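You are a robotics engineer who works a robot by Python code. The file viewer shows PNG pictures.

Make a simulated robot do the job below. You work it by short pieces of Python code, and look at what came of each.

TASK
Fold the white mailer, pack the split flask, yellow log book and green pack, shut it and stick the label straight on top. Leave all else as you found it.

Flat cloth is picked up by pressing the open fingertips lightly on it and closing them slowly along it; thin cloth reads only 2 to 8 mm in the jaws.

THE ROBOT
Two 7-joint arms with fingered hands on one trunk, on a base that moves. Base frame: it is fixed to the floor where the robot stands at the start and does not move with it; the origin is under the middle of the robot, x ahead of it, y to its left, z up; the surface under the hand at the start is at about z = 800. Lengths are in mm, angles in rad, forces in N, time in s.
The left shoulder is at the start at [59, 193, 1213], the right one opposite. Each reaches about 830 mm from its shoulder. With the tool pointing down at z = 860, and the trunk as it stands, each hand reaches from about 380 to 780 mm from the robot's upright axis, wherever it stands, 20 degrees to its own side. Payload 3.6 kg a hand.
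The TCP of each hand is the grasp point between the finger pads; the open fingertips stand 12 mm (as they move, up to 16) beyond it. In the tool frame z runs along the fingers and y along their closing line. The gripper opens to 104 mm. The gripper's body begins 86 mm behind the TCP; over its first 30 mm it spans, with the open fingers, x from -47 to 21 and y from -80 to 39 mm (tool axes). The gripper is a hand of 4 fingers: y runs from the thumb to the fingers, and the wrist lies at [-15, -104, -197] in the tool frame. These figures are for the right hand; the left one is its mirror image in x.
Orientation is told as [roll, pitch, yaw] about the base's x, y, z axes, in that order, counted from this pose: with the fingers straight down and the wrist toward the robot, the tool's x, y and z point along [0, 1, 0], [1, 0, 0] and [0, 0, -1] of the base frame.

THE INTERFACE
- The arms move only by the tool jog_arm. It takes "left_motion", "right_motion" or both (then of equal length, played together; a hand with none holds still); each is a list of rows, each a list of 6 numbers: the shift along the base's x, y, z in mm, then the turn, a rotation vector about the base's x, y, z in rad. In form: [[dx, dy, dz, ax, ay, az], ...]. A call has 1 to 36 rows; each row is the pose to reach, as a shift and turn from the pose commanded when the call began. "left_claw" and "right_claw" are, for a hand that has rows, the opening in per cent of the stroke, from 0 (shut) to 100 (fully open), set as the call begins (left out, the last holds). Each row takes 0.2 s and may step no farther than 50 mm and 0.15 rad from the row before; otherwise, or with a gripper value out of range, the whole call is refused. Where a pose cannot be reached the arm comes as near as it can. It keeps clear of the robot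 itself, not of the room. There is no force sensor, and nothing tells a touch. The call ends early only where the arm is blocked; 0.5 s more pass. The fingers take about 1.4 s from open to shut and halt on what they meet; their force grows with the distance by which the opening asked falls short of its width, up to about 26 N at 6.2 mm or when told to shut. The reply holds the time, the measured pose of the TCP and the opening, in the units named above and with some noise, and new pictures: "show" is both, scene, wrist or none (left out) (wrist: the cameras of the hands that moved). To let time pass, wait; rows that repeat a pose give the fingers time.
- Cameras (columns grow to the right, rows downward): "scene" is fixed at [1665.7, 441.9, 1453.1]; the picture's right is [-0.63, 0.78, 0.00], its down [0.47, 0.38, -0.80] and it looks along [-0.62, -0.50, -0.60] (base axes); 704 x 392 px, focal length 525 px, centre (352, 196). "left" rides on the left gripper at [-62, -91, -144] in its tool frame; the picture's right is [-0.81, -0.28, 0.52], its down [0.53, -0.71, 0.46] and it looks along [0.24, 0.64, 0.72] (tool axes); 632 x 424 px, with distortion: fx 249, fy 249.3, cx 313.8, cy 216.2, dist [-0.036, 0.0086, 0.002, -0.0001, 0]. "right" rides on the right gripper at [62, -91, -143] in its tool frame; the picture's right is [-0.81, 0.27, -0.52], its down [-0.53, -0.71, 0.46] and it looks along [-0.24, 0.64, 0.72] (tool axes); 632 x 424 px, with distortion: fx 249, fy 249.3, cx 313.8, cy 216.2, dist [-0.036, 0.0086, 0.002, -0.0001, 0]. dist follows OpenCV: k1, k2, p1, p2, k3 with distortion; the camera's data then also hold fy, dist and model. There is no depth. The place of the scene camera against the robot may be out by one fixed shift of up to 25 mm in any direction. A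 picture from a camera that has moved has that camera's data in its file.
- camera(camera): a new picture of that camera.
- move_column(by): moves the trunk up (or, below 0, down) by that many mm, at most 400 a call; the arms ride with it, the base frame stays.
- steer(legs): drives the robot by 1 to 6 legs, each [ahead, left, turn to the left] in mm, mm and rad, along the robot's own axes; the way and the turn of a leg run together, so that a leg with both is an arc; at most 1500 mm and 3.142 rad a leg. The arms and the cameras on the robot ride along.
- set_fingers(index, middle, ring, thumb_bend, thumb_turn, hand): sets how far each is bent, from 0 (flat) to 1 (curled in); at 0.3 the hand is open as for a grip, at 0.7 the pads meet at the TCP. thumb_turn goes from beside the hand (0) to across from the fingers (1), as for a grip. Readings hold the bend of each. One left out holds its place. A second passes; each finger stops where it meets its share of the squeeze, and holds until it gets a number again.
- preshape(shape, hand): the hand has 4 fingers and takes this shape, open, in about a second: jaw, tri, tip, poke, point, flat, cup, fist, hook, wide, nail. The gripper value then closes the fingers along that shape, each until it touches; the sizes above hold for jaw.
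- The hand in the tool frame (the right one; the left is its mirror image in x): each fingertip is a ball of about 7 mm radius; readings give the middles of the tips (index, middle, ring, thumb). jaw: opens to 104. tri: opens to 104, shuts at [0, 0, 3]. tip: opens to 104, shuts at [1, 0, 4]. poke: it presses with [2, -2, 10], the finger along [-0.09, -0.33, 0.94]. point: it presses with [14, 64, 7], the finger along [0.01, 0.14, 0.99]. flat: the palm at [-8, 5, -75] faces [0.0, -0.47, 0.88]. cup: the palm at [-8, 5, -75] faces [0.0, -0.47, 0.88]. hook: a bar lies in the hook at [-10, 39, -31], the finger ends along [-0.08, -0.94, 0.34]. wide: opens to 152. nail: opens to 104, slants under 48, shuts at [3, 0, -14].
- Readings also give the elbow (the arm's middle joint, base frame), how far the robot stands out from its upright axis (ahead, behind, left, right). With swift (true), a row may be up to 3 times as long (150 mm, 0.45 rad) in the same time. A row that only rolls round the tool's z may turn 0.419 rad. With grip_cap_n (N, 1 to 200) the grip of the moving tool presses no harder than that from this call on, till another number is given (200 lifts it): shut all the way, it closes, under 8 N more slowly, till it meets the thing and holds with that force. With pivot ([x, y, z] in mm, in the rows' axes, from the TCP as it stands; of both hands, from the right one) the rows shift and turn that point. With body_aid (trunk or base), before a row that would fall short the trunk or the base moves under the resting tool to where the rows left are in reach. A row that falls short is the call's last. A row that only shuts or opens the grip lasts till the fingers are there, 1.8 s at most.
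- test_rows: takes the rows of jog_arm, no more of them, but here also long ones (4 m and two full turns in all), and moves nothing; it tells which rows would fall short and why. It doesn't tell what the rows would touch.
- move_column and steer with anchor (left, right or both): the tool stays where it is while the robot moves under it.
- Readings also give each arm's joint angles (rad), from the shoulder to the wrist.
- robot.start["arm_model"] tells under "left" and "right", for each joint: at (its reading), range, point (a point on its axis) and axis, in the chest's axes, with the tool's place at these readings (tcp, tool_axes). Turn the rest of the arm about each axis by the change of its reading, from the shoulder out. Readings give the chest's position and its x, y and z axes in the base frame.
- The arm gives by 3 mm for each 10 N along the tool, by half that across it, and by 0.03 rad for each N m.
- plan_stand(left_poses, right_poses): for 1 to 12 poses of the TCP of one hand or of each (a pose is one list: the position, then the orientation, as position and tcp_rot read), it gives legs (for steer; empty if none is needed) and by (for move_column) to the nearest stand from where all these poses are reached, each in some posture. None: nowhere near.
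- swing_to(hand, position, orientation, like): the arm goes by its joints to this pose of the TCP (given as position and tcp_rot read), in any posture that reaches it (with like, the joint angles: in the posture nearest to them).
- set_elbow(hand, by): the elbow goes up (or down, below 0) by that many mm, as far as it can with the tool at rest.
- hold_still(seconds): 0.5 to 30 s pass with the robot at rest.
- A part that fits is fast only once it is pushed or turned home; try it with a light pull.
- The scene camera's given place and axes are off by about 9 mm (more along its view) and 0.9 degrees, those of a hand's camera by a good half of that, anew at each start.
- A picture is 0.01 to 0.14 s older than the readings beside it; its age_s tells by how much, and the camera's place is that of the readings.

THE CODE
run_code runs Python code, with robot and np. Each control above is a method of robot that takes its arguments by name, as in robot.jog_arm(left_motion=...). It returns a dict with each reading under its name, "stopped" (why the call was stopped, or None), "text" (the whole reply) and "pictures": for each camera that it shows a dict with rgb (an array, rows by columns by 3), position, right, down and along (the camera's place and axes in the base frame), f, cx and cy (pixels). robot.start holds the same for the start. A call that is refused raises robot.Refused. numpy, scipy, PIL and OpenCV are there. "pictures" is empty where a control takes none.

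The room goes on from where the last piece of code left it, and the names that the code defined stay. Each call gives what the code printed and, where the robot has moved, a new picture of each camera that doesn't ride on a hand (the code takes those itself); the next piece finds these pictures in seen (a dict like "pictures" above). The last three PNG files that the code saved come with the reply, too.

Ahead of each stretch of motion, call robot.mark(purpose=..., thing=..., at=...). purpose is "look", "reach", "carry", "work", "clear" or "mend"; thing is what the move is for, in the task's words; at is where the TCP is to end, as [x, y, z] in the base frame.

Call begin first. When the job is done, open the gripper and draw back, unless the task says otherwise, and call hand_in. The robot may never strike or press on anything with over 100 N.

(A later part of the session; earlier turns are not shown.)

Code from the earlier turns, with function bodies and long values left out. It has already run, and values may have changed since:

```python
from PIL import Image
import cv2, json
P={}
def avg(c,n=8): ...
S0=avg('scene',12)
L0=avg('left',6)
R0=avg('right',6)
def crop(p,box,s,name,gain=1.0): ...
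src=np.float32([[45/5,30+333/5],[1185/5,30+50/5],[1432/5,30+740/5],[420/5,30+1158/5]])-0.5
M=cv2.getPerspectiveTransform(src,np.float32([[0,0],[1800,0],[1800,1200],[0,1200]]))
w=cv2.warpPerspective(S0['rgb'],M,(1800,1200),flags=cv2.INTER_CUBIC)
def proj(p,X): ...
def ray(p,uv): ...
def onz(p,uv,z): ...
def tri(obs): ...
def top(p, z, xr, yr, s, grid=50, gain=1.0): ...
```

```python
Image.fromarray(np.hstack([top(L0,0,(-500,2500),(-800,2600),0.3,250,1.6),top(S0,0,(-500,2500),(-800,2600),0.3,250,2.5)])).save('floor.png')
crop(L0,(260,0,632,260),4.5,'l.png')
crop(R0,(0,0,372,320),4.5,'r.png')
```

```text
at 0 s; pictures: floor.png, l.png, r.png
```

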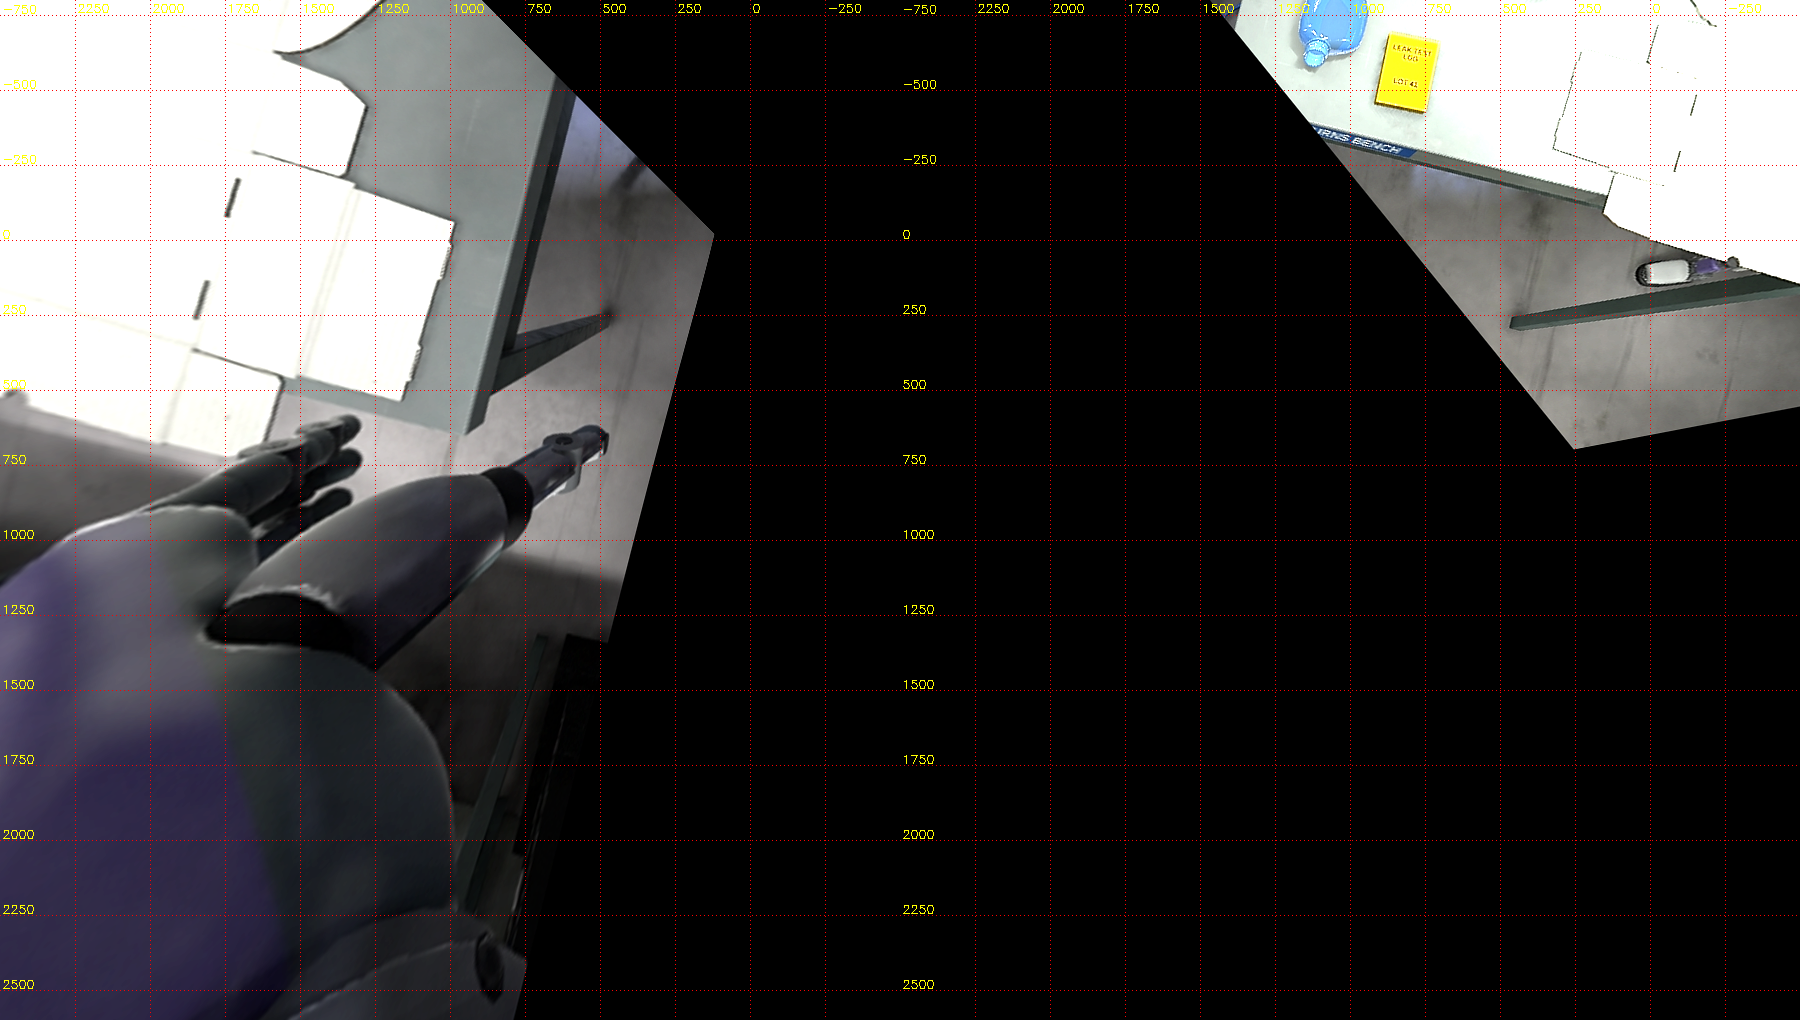

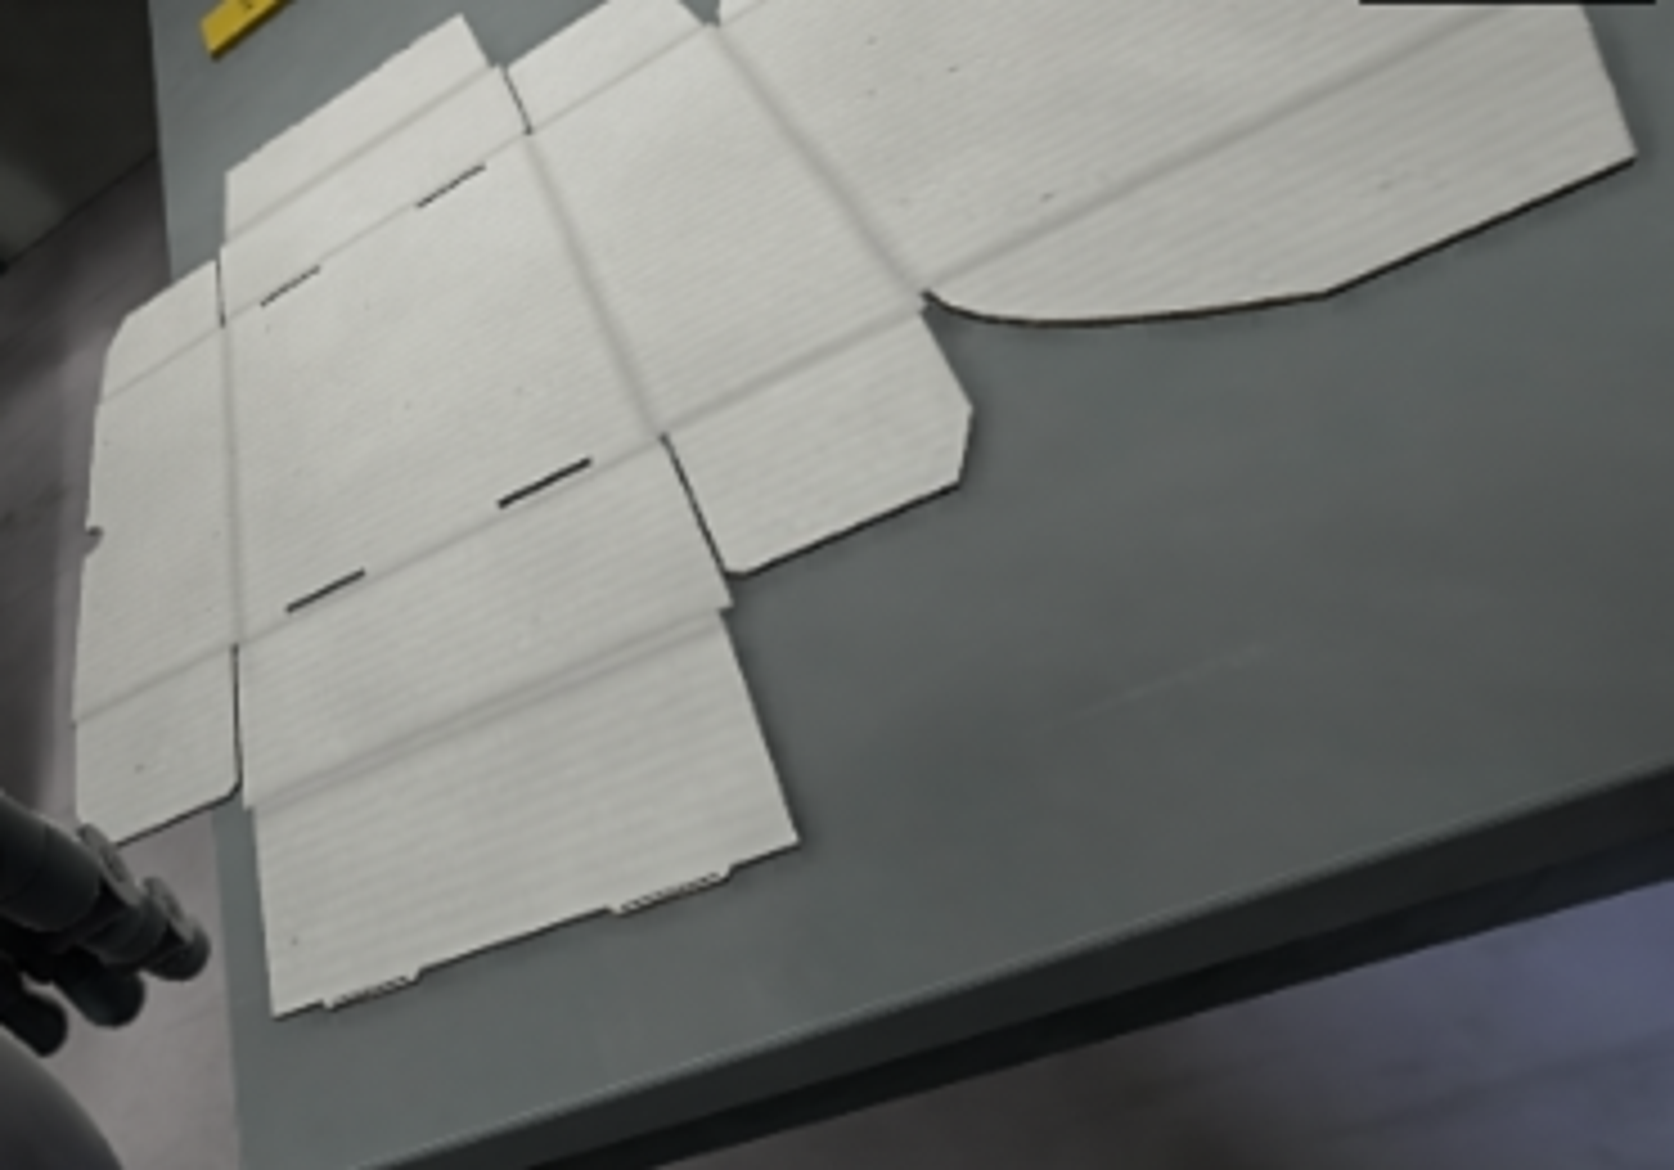

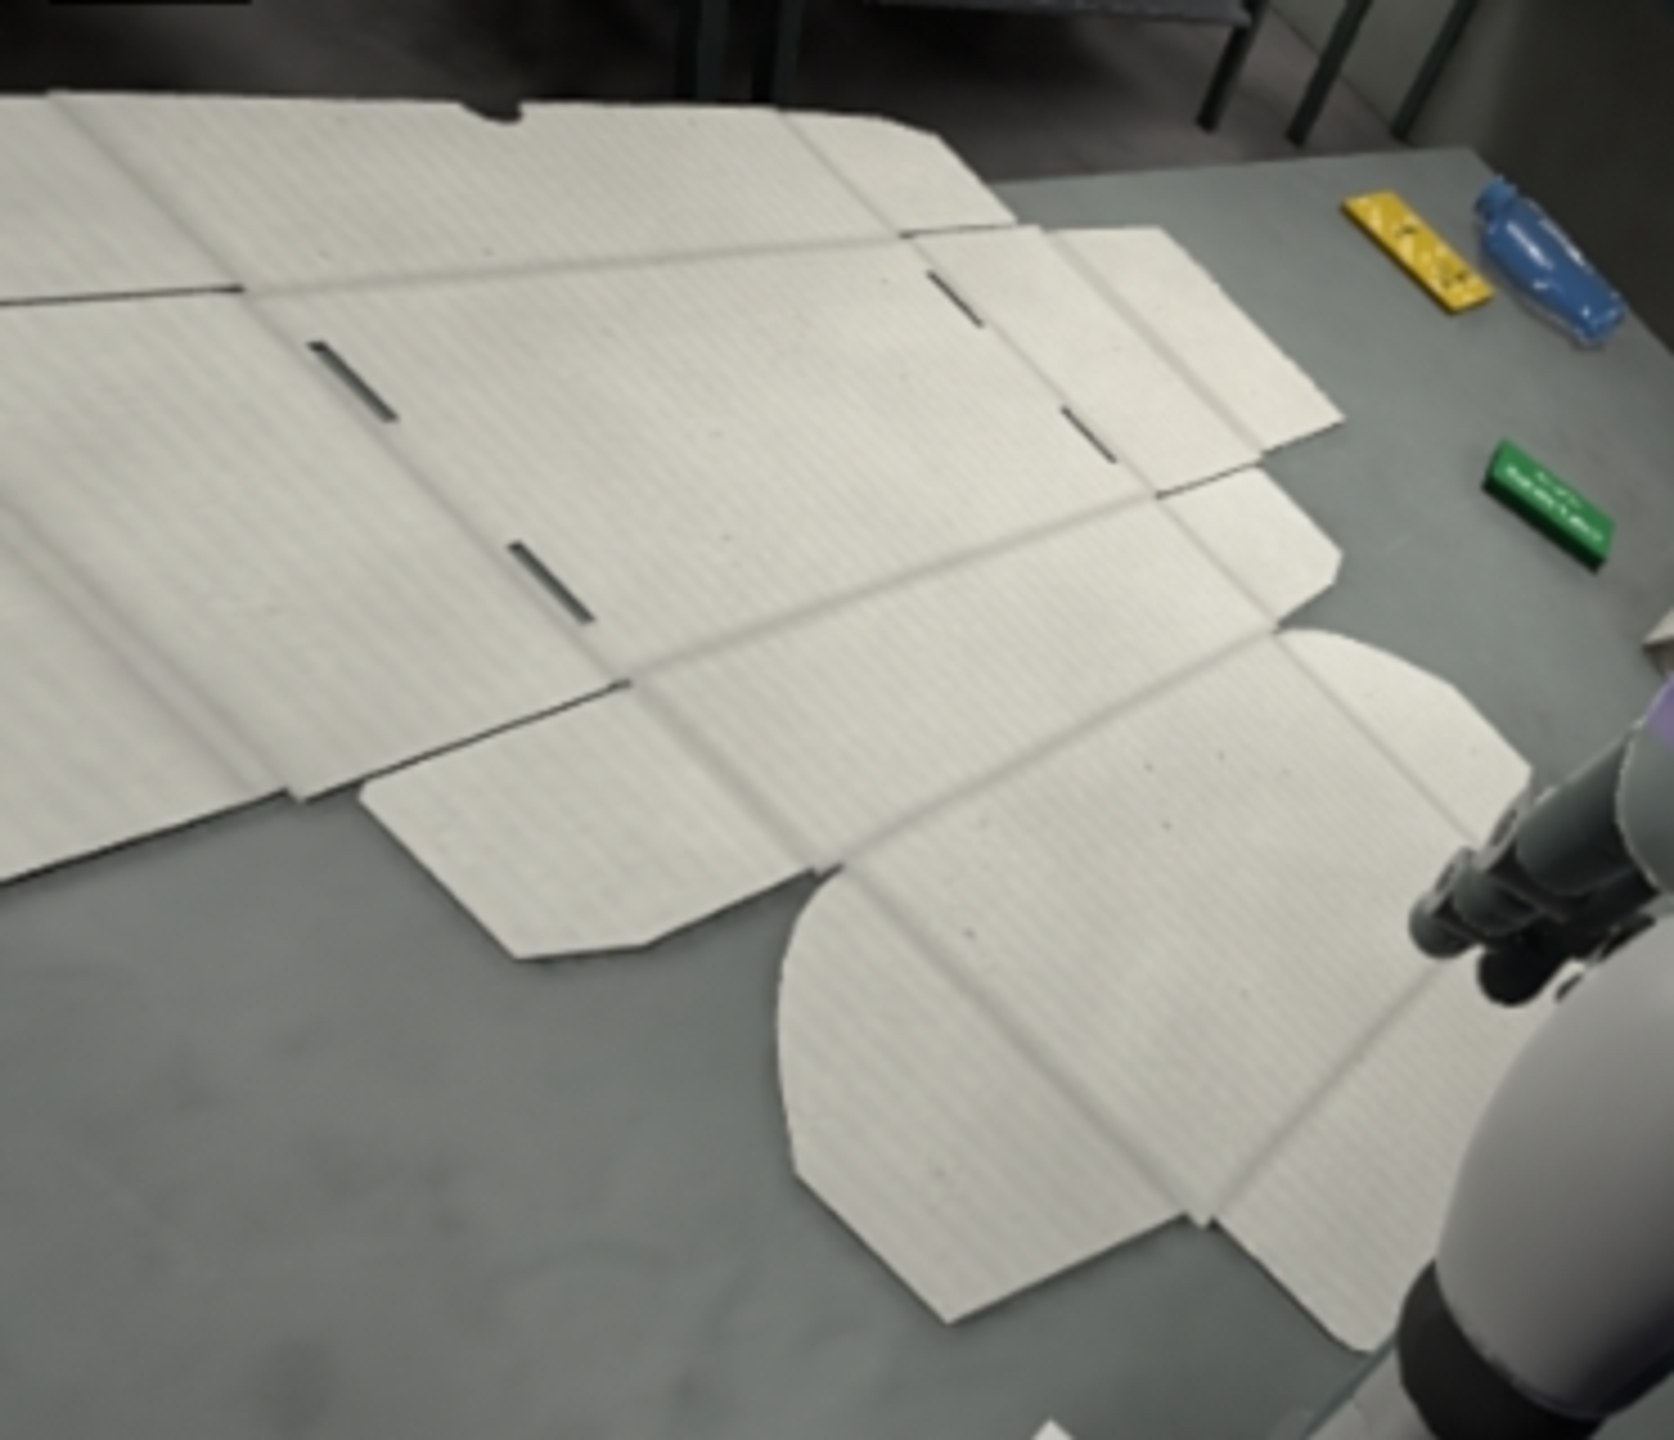

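```python
from scipy.optimize import least_squares
from scipy.spatial.transform import Rotation as Rot
np.set_printoptions(precision=2,suppress=True,linewidth=170)
def C(d,o,s): return {k:(o[0]+v[0]/s,o[1]+v[1]/s) for k,v in d.items()}
obs=[]
obs.append(('left',L0,C({'RIf':(274,1016),'RIb':(798,843),'Rs1':(287,608),'Rs2':(364,573),'Rs3':(499,503),'Rs4':(590,461),'Ls1':(261,304),'Ls2':(319,268),'Ls3':(418,207),'Ls4':(484,167),'LIf':(227,173),'LIb':(461,14),'REbi':(972,408),'REbo':(959,482),'RW2':(1635,155),'RW1':(1329,290),'ROb':(732,604),'ROf':(245,806)},(260,0),4.5)))
obs.append(('right',R0,C({'Rs1':(315,343),'Rs2':(392,420),'Rs3':(514,544),'Rs4':(588,622),'Ls1':(931,272),'Ls2':(981,325),'Ls3':(1064,408),'Ls4':(1114,462),'LIf':(1159,228),'LIb':(1345,418),'REbi':(643,945),'REbo':(517,959),'RW2':(947,1323),'RW1':(796,1172),'LEbi':(1336,584),'LEbo':(1342,552),'LW2':(1531,770),'LW1':(1453,686),'ROb':(300,800),'LOf':(1036,225),'RFt':(50,91),'LFt':(776,107),'RLt':(1200,1230)},(0,0),4.5)))
obs.append(('scene',S0,C({'RIf':(1405,577),'RIb':(1128,445),'Rs1':(1121,690),'Rs2':(1058,656),'Rs3':(962,602),'Rs4':(906,570),'Ls1':(723,893),'Ls2':(659,850),'Ls3':(567,784),'Ls4':(509,745),'LIf':(394,1100),'LIb':(140,883),'REbi':(818,445),'REbo':(882,443),'LEbi':(259,680),'LEbo':(230,712),'RW2':(655,339),'RW1':(733,377),'LW2':(62,558),'LW1':(133,614),'LOf':(588,1021),'LOb':(305,794),'RFt':(1341,811),'LFt':(926,1054)},(340,40),5)))
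DN=['ix','iy','sx','s1','s2','eix','eiy','eox','eoy','w1x','w1y','w2y','ox','oy','fx','fy','lx','ly']
D0=dict(ix=298,iy=77,sx=123,s1=58,s2=27,eix=180,eiy=160,eox=205,eoy=145,w1x=190,w1y=250,w2y=305,ox=212,oy=83,fx=128,fy=163,lx=122,ly=323)
def feat(n,d):
    s=1 if n[0]=='R' else -1; k=n[1:]
    t={'If':(d['ix'],-d['iy']),'Ib':(d['ix'],d['iy']),'s1':(d['sx'],-d['s1']),'s2':(d['sx'],-d['s2']),'s3':(d['sx'],d['s2']),'s4':(d['sx'],d['s1']),
       'Ebi':(d['eix'],d['eiy']),'Ebo':(d['eox'],d['eoy']),'Efi':(d['eix'],-d['eiy']),'Efo':(d['eox'],-d['eoy']),'W1':(d['w1x'],d['w1y']),'W2':(d['w1x'],d['w2y']),'Of':(d['ox'],-d['oy']),'Ob':(d['ox'],d['oy']),'Ft':(d['fx'],-d['fy']),'Lt':(d['lx'],d['ly'])}[k]
    return np.array([s*t[0],t[1],0.])
def corr(p,dl):
    A=np.stack([p['right'],p['down'],p['along']],1); U,_,Vt=np.linalg.svd(A); A=U@Vt
    q=dict(p); q['position']=np.array(p['position'])+A@dl[:3]; A2=A@Rot.from_rotvec(dl[3:]).as_matrix()
    q['right'],q['down'],q['along']=A2[:,0],A2[:,1],A2[:,2]; return q
def Rz(t): return Rot.from_rotvec([0,0,t]).as_matrix()
def unpack(x): return x[:4],{'left':x[4:10],'right':x[10:16],'scene':x[16:22]},dict(zip(DN,x[22:]))
tipobs=[]
def resid(x):
    b,dl,d=unpack(x); r=[]
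    for c,p,o in obs:
        q=corr(p,dl[c]); X=np.array([feat(n,d) for n in o])@Rz(b[3]).T+b[:3]
        r+=list(((proj(q,X)-np.array(list(o.values())))/0.4).ravel())
    for c in ('left','right'): r+=list(dl[c][:3]/3)+list(dl[c][3:]/0.006)
    r+=list(dl['scene'][:3]/15)+list(dl['scene'][3:]/0.01)
    r.append((b[2]-802)/10)
    return np.array(r)
x0=np.r_[780,118,802,np.radians(164),np.zeros(18),[D0[k] for k in DN]]
sol=least_squares(resid,x0,loss='soft_l1',x_scale='jac'); b,DL,DD=unpack(sol.x)
print(b,np.degrees(b[3]),{k:(v[:3],np.degrees(v[3:])) for k,v in DL.items()},{k:round(v,1) for k,v in DD.items()},np.sqrt(np.mean(sol.fun**2)))
print(np.sqrt(np.diag(np.linalg.inv(sol.jac.T@sol.jac)))[:4])
def topB(p,b,z,xr,yr,s,grid=20,gain=1.0):
    xs=np.arange(xr[0],xr[1],1/s); ys=np.arange(yr[1],yr[0],-1/s)
    X,Y=np.meshgrid(xs,ys); W=np.stack([X,Y,np.full_like(X,z)],-1)@Rz(b[3]).T+b[:3]
    uv=proj(p,W).astype(np.float32)-0.5
    w=cv2.remap(p['rgb'],uv[...,0],uv[...,1],cv2.INTER_CUBIC); w=(w*float(gain)).clip(0,255).astype(np.uint8)
    if grid:
        for x in range(int(np.ceil(xr[0]/grid))*grid,int(xr[1]),grid):
            u=int(round((x-xr[0])*s)); w[::5,u:u+1]=(255,0,0); cv2.putText(w,str(x),(u+2,12),0,0.4,(255,255,0),1)
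        for y in range(int(np.ceil(yr[0]/grid))*grid,int(yr[1]),grid):
            v=int(round((yr[1]-y)*s)); w[v:v+1,::5]=(255,0,0); cv2.putText(w,str(y),(2,v-2),0,0.4,(255,255,0),1)
    return w
Image.fromarray(topB(corr(S0,DL['scene']),b,0,(-800,400),(-200,560),1.5,50)).save('a.png')
Image.fromarray(topB(corr(R0,DL['right']),b,0,(-320,360),(-180,420),2.6,20)).save('b.png')
Image.fromarray(topB(corr(L0,DL['left']),b,0,(0,380),(-180,330),3.2,20)).save('c.png')
```

```text
[779.87 118.93 802.85   2.85] 163.2030594578224 {'left': (array([-0.42, -1.07, -1.9 ]), array([-0.08,  0.3 , -0.01])), 'right': (array([-1.4 ,  0.54,  1.15]), array([0.67, 0.54, 0.05])), 'scene': (array([-1.8 , 10.34, -1.57]), array([ 0.02, -0.56,  0.57]))} {'ix': np.float64(295.7), 'iy': np.float64(75.1), 'sx': np.float64(118.9), 's1': np.float64(59.5), 's2': np.float64(26.5), 'eix': np.float64(174.4), 'eiy': np.float64(158.3), 'eox': np.float64(199.4), 'eoy': np.float64(145.7), 'w1x': np.float64(187.8), 'w1y': np.float64(233.7), 'w2y': np.float64(289.9), 'ox': np.float64(208.9), 'oy': np.float64(82.5), 'fx': np.float64(122.1), 'fy': np.float64(163.7), 'lx': np.float64(116.4), 'ly': np.float64(323.4)} 0.7018499976620707
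[4.21 2.91 3.48 0.  ]
at 0 s; pictures: a.png, b.png, c.png
```

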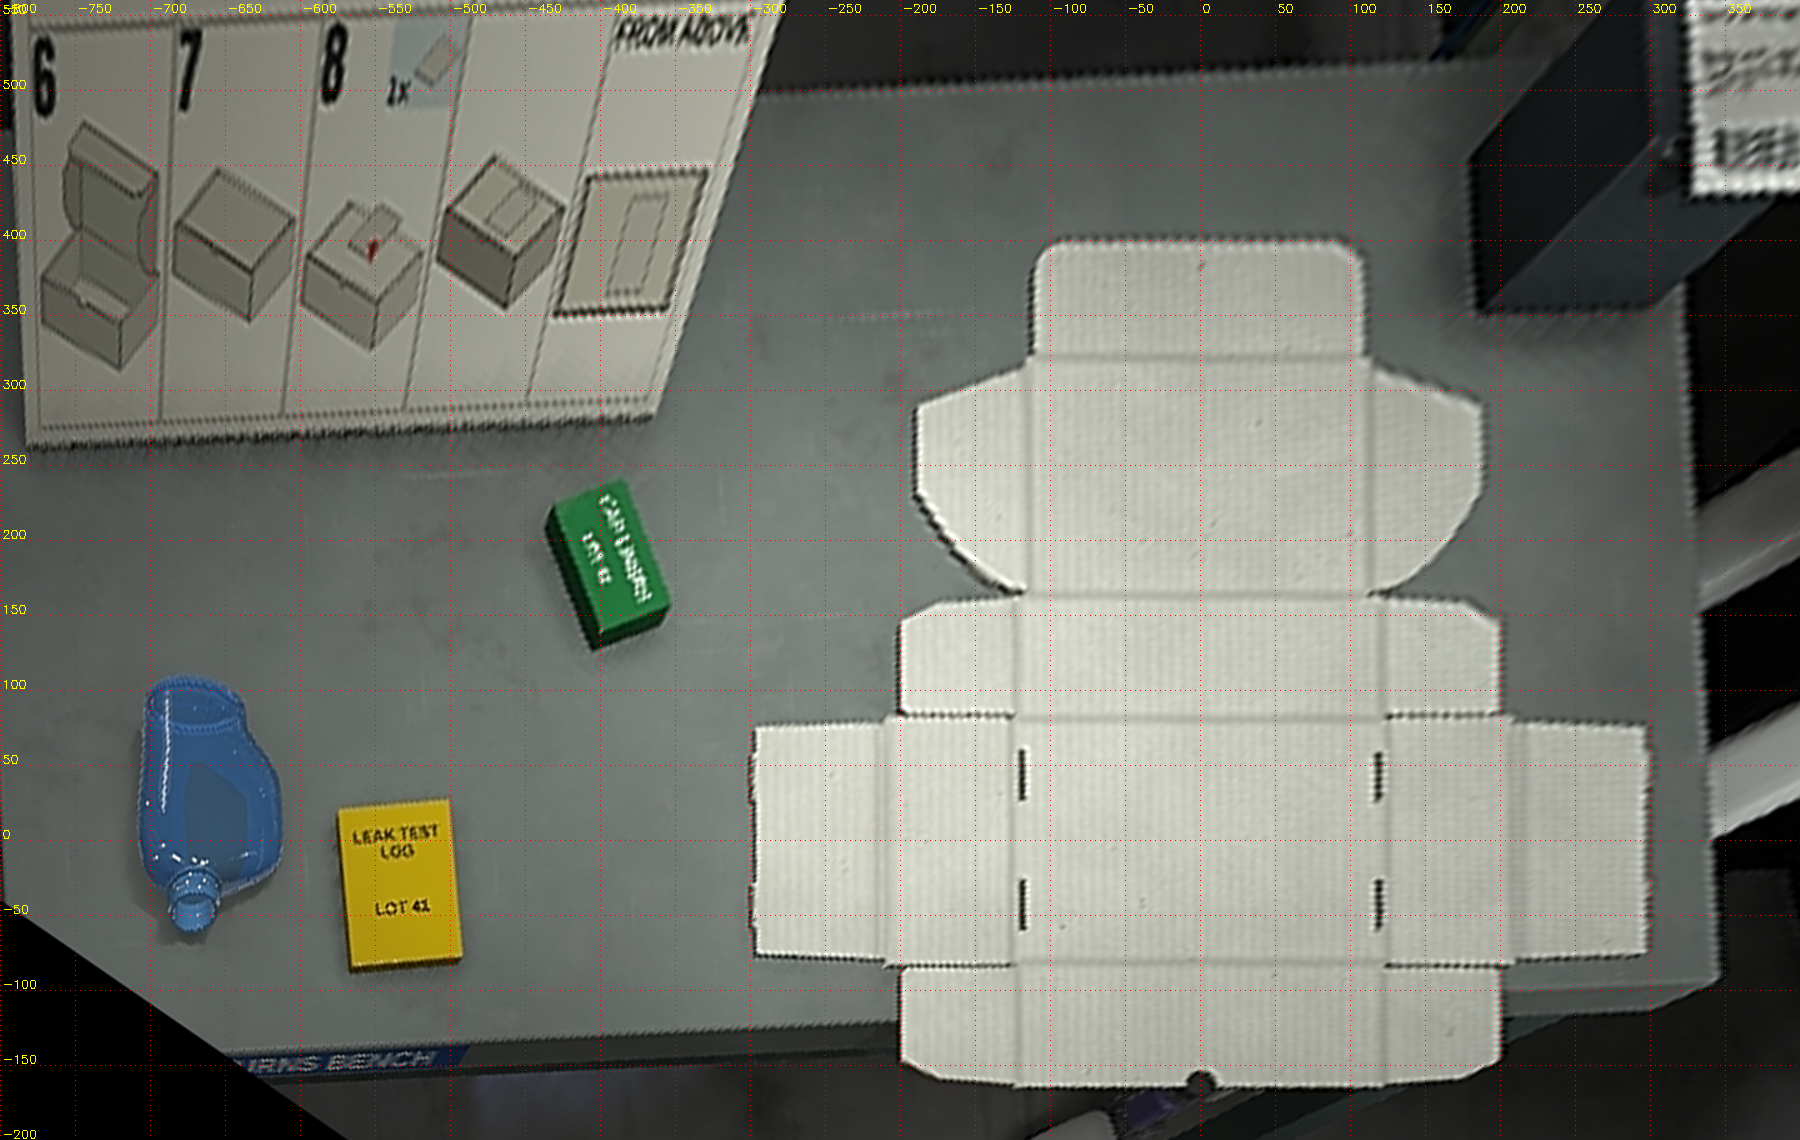

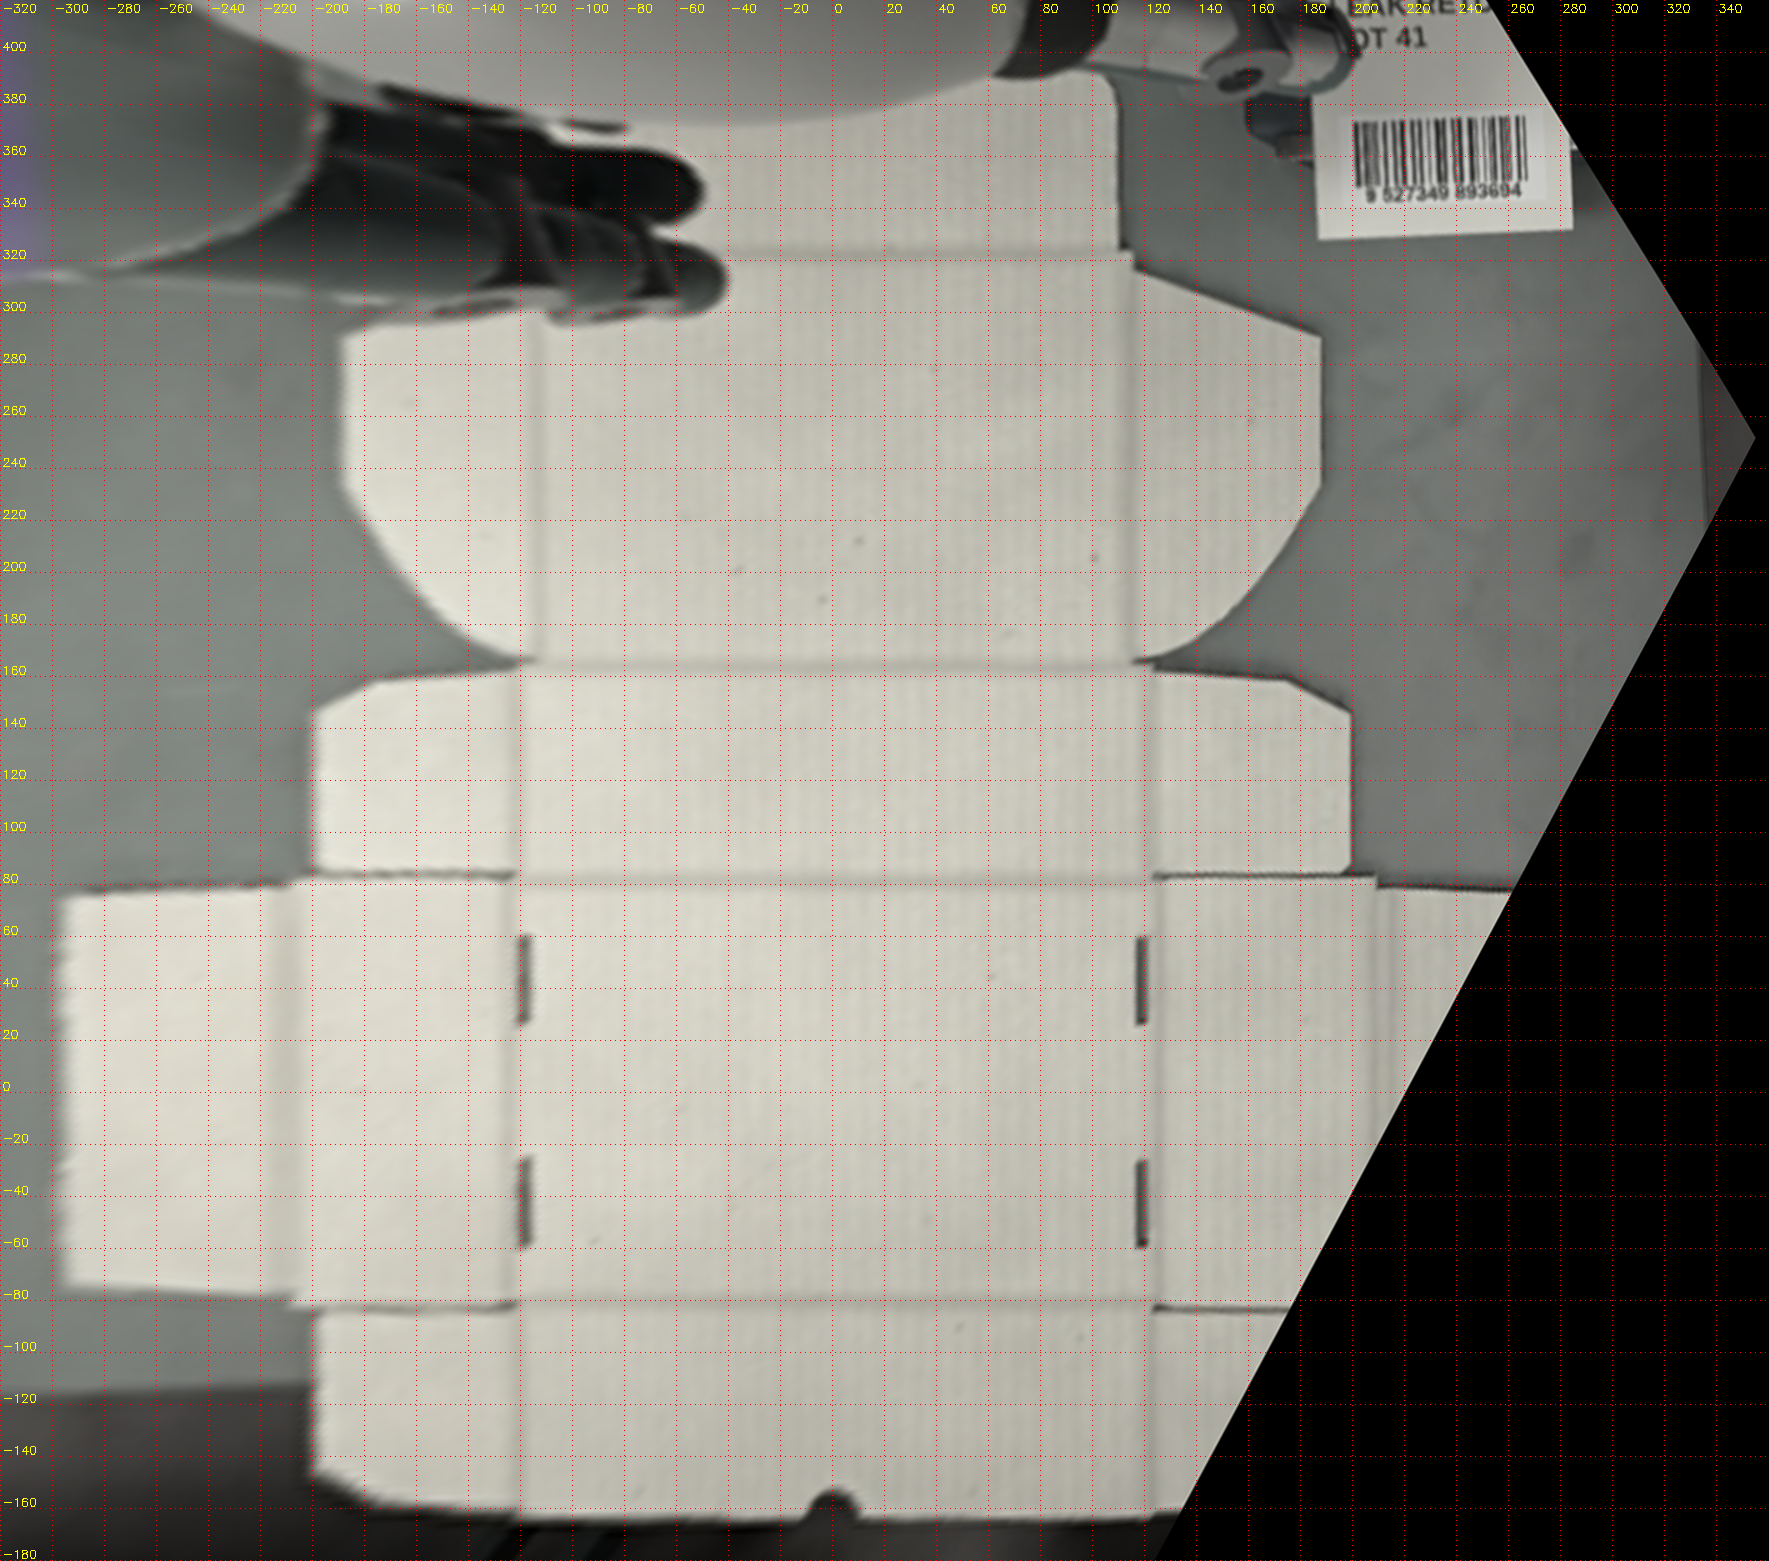

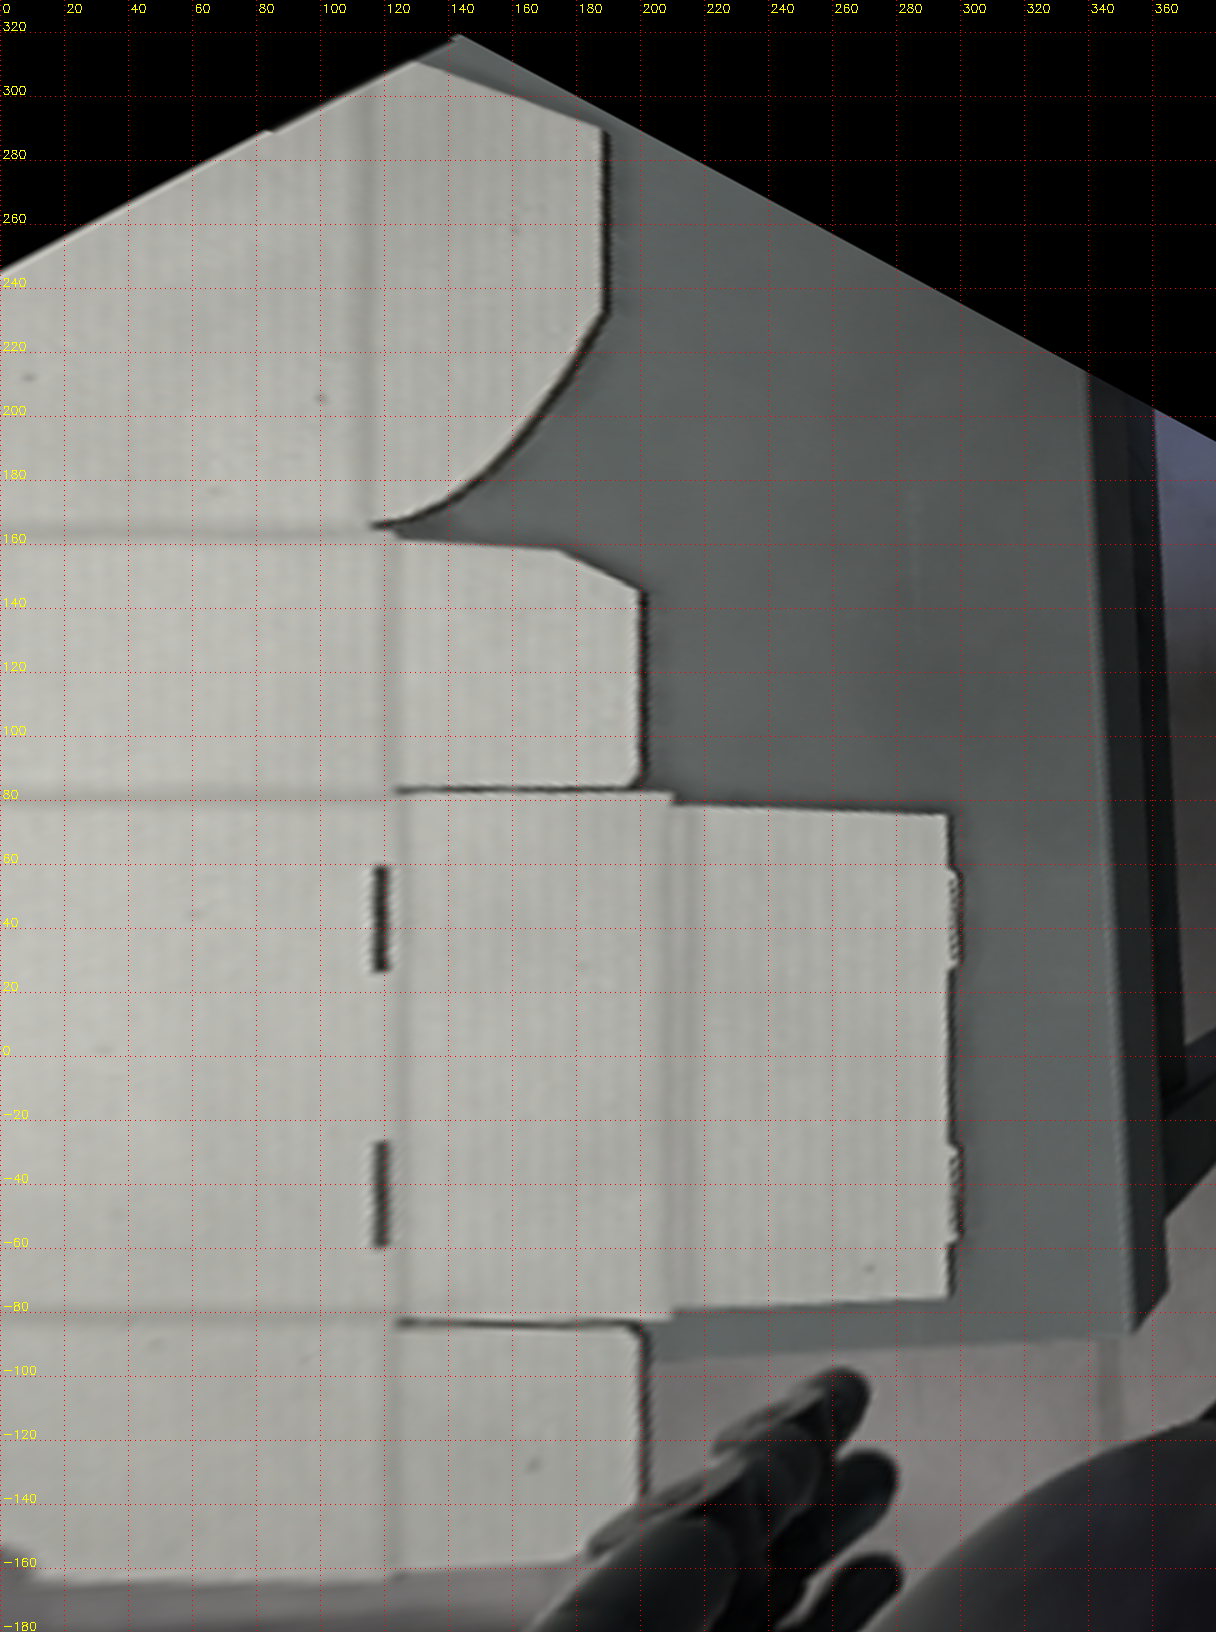

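```python
AM=robot.start['arm_model']
R_REF=np.array([[0,1,0],[1,0,0],[0,0,-1.]]).T
def rpy2R(a): return Rot.from_euler('xyz',a).as_matrix()@R_REF
def R2rpy(R): return Rot.from_matrix(R@R_REF.T).as_euler('xyz')
def rv(v): return Rot.from_rotvec(v).as_matrix()
def fk(h,q,full=False):
    m=AM[h]; R=np.eye(3); t=np.zeros(3); pts=[];axs=[]
    for i in range(7):
        a=np.array(m['axis'][i]);a=a/np.linalg.norm(a);p=np.array(m['point'][i])
        pts.append(R@p+t);axs.append(R@a)
        Ri=rv(a*(q[i]-m['at'][i])); t=t+R@(p-Ri@p); R=R@Ri
    P_=R@np.array(m['tcp'])+t; A=R@np.array(m['tool_axes']).T
    return (P_,A,np.array(pts),np.array(axs)) if full else (P_,A)
def ik(h,Pc,Ac,q0,it=80,pull=0.0):
    lo,hi=np.array(AM[h]['range']).T; lo=lo+0.03;hi=hi-0.03; q=np.array(q0,float)
    for k in range(it):
        p,A,pts,axs=fk(h,q,True)
        e=np.r_[Pc-p,200*Rot.from_matrix(Ac@A.T).as_rotvec()]
        if np.linalg.norm(e)<0.3: break
        J=np.vstack([np.cross(axs,p-pts).T,200*axs.T])
        W=np.ones(7)
        for _ in range(3):
            Jw=J*W; dq=W*(Jw.T@np.linalg.solve(Jw@Jw.T+100*np.eye(6),e))
            bad=((q>=hi-1e-6)&(dq>0))|((q<=lo+1e-6)&(dq<0))
            if not bad.any(): break
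            W[bad]=0
        dq*=min(1,0.3/max(1e-9,np.abs(dq).max())); q=np.clip(q+dq,lo,hi)
    return q,np.linalg.norm(e)
for h in ('left','right'):
    p,A,pts,axs=fk(h,AM[h]['at'],True)
    print(h,[round(float(np.linalg.norm(pts[i]-pts[1]))) for i in range(7)],np.linalg.norm(pts[5]-pts[3]))
    print('j in tool',(pts-p)@A,'\naxis7 in tool',axs[6]@A)
    best=max(np.linalg.norm((lambda r:r[2][5]-r[2][1])(fk(h,[0,0,0,e,0,0,0],True))) for e in np.linspace(0.03,1,30)); print('max reach',best)
B0=b.copy()
TH=np.radians(165.8)
def W(X,Y,Z,bb=None):
    bb=B0 if bb is None else bb
    return Rz(bb[3])@np.array([X,Y,Z],float)+bb[:3]
hd=TH+np.pi/2-2*np.pi
print(hd,W(0,-580,0))
print(robot.plan_stand(left_poses=[list(W(-60,0,20))+[0,0,hd]],right_poses=[list(W(120,0,20))+[0,0,hd]]))
```

```text
left [68, 0, 94, 313, 287, 274, 321] 289.42563811798016
j in tool [[-135.06 -344.39 -300.2 ]
 [ -67.06 -344.39 -300.2 ]
 [ -28.65 -347.23 -214.89]
 [  64.68 -325.08  -16.54]
 [  56.28 -240.48  -62.5 ]
 [  15.07 -104.52 -197.26]
 [  15.08  -71.43 -153.31]] 
axis7 in tool [-0.  -0.6 -0.8]
max reach 602.7682498970801
right [68, 0, 94, 313, 316, 351, 390] 289.397218369493
j in tool [[  20.5  -452.4  -232.04]
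 [ -47.5  -452.4  -232.03]
 [-111.4  -398.65 -189.77]
 [-244.1  -249.61  -96.27]
 [-177.   -185.33 -122.58]
 [ -15.01 -104.44 -197.21]
 [ -15.01  -71.34 -153.33]] 
axis7 in tool [0.  0.6 0.8]
max reach 602.7726355662766
-1.818633080578091 [947.48 674.19 802.85]
{'stopped': None, 'text': 'legs: [[975.0, 450.0, 0.0], [0.0, 0.0, 0.262]]\nby: -100.0', 'legs': [[975.0, 450.0, 0.0], [0.0, 0.0, 0.262]], 'by': -100.0, 'pictures': {}}
at 0 s; pictures: scene
```

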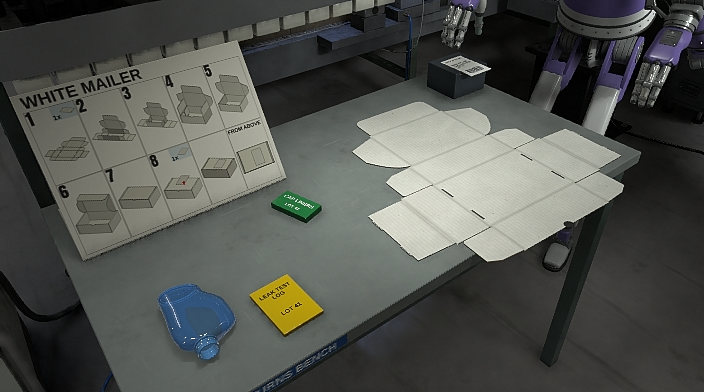

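```python
def arc(cur,tg):
    dth=tg[2]-cur[2]; d=np.array(tg[:2])-np.array(cur[:2]); a=cur[2]+dth/2
    v=np.array([[np.cos(a),np.sin(a)],[-np.sin(a),np.cos(a)]])@d/np.sinc(dth/2/np.pi)
    return [float(v[0]),float(v[1]),float(dth)]
robot.mark(purpose='reach',thing='white mailer',at=[760,100,980])
l1=arc([-1.1,0.1,0],[230,720,-0.87]); print(l1)
r=robot.steer(legs=[l1]); print(r['text'])
L1=avg('left',4);R1=avg('right',4)
crop(L1,(0,0,632,424),2.5,'a.png');crop(R1,(0,0,632,424),2.5,'b.png')
```

```text
[-96.82039450371052, 774.4374673162216, -0.87]
time: 7.5
left_position: [690.7, 592.0, 912.5]
left_tcp_rot: [-0.001, -0.001, -0.857]
left_gripper_width: 103.6
left_shape: jaw
left_bend: [0.3, 0.3, 0.3, 0.3, 0.97]
left_fingertips: [[-7.0, 57.8, 2.8], [10.9, 59.3, 4.1], [28.2, 60.0, 0.7], [-0.2, -58.6, 2.0]]
left_joint angles: [0.386, 0.422, 0.147, 2.396, 0.424, -1.703, 0.215]
left_elbow: [523.7, 877.0, 928.7]
right_position: [455.4, 244.3, 981.9]
right_tcp_rot: [-0.001, 0.0, -0.855]
right_gripper_width: 103.5
right_shape: jaw
right_bend: [0.3, 0.3, 0.3, 0.3, 0.97]
right_fingertips: [[6.5, 57.5, 2.4], [-11.3, 60.0, 4.5], [-27.9, 58.6, -0.2], [0.5, -59.2, 1.4]]
right_joint angles: [1.323, 0.752, -0.876, 2.094, -2.473, 1.627, -2.166]
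right_elbow: [107.8, 270.9, 1078.9]
trunk travel left (down, up): [-443.0, 93.0]
robot x, y, heading: [228.8, 728.0, -0.857]
stands out: [588.0, 260.0, 391.0, 464.0]
chest position: [256.4, 694.4, 1221.4]
chest axes: [[0.5995, -0.6892, -0.4069], [0.7545, 0.6563, -0.0001], [0.2671, -0.3069, 0.9135]]
cut short: leg 1
at 7 s; pictures: scene, a.png, b.png
```

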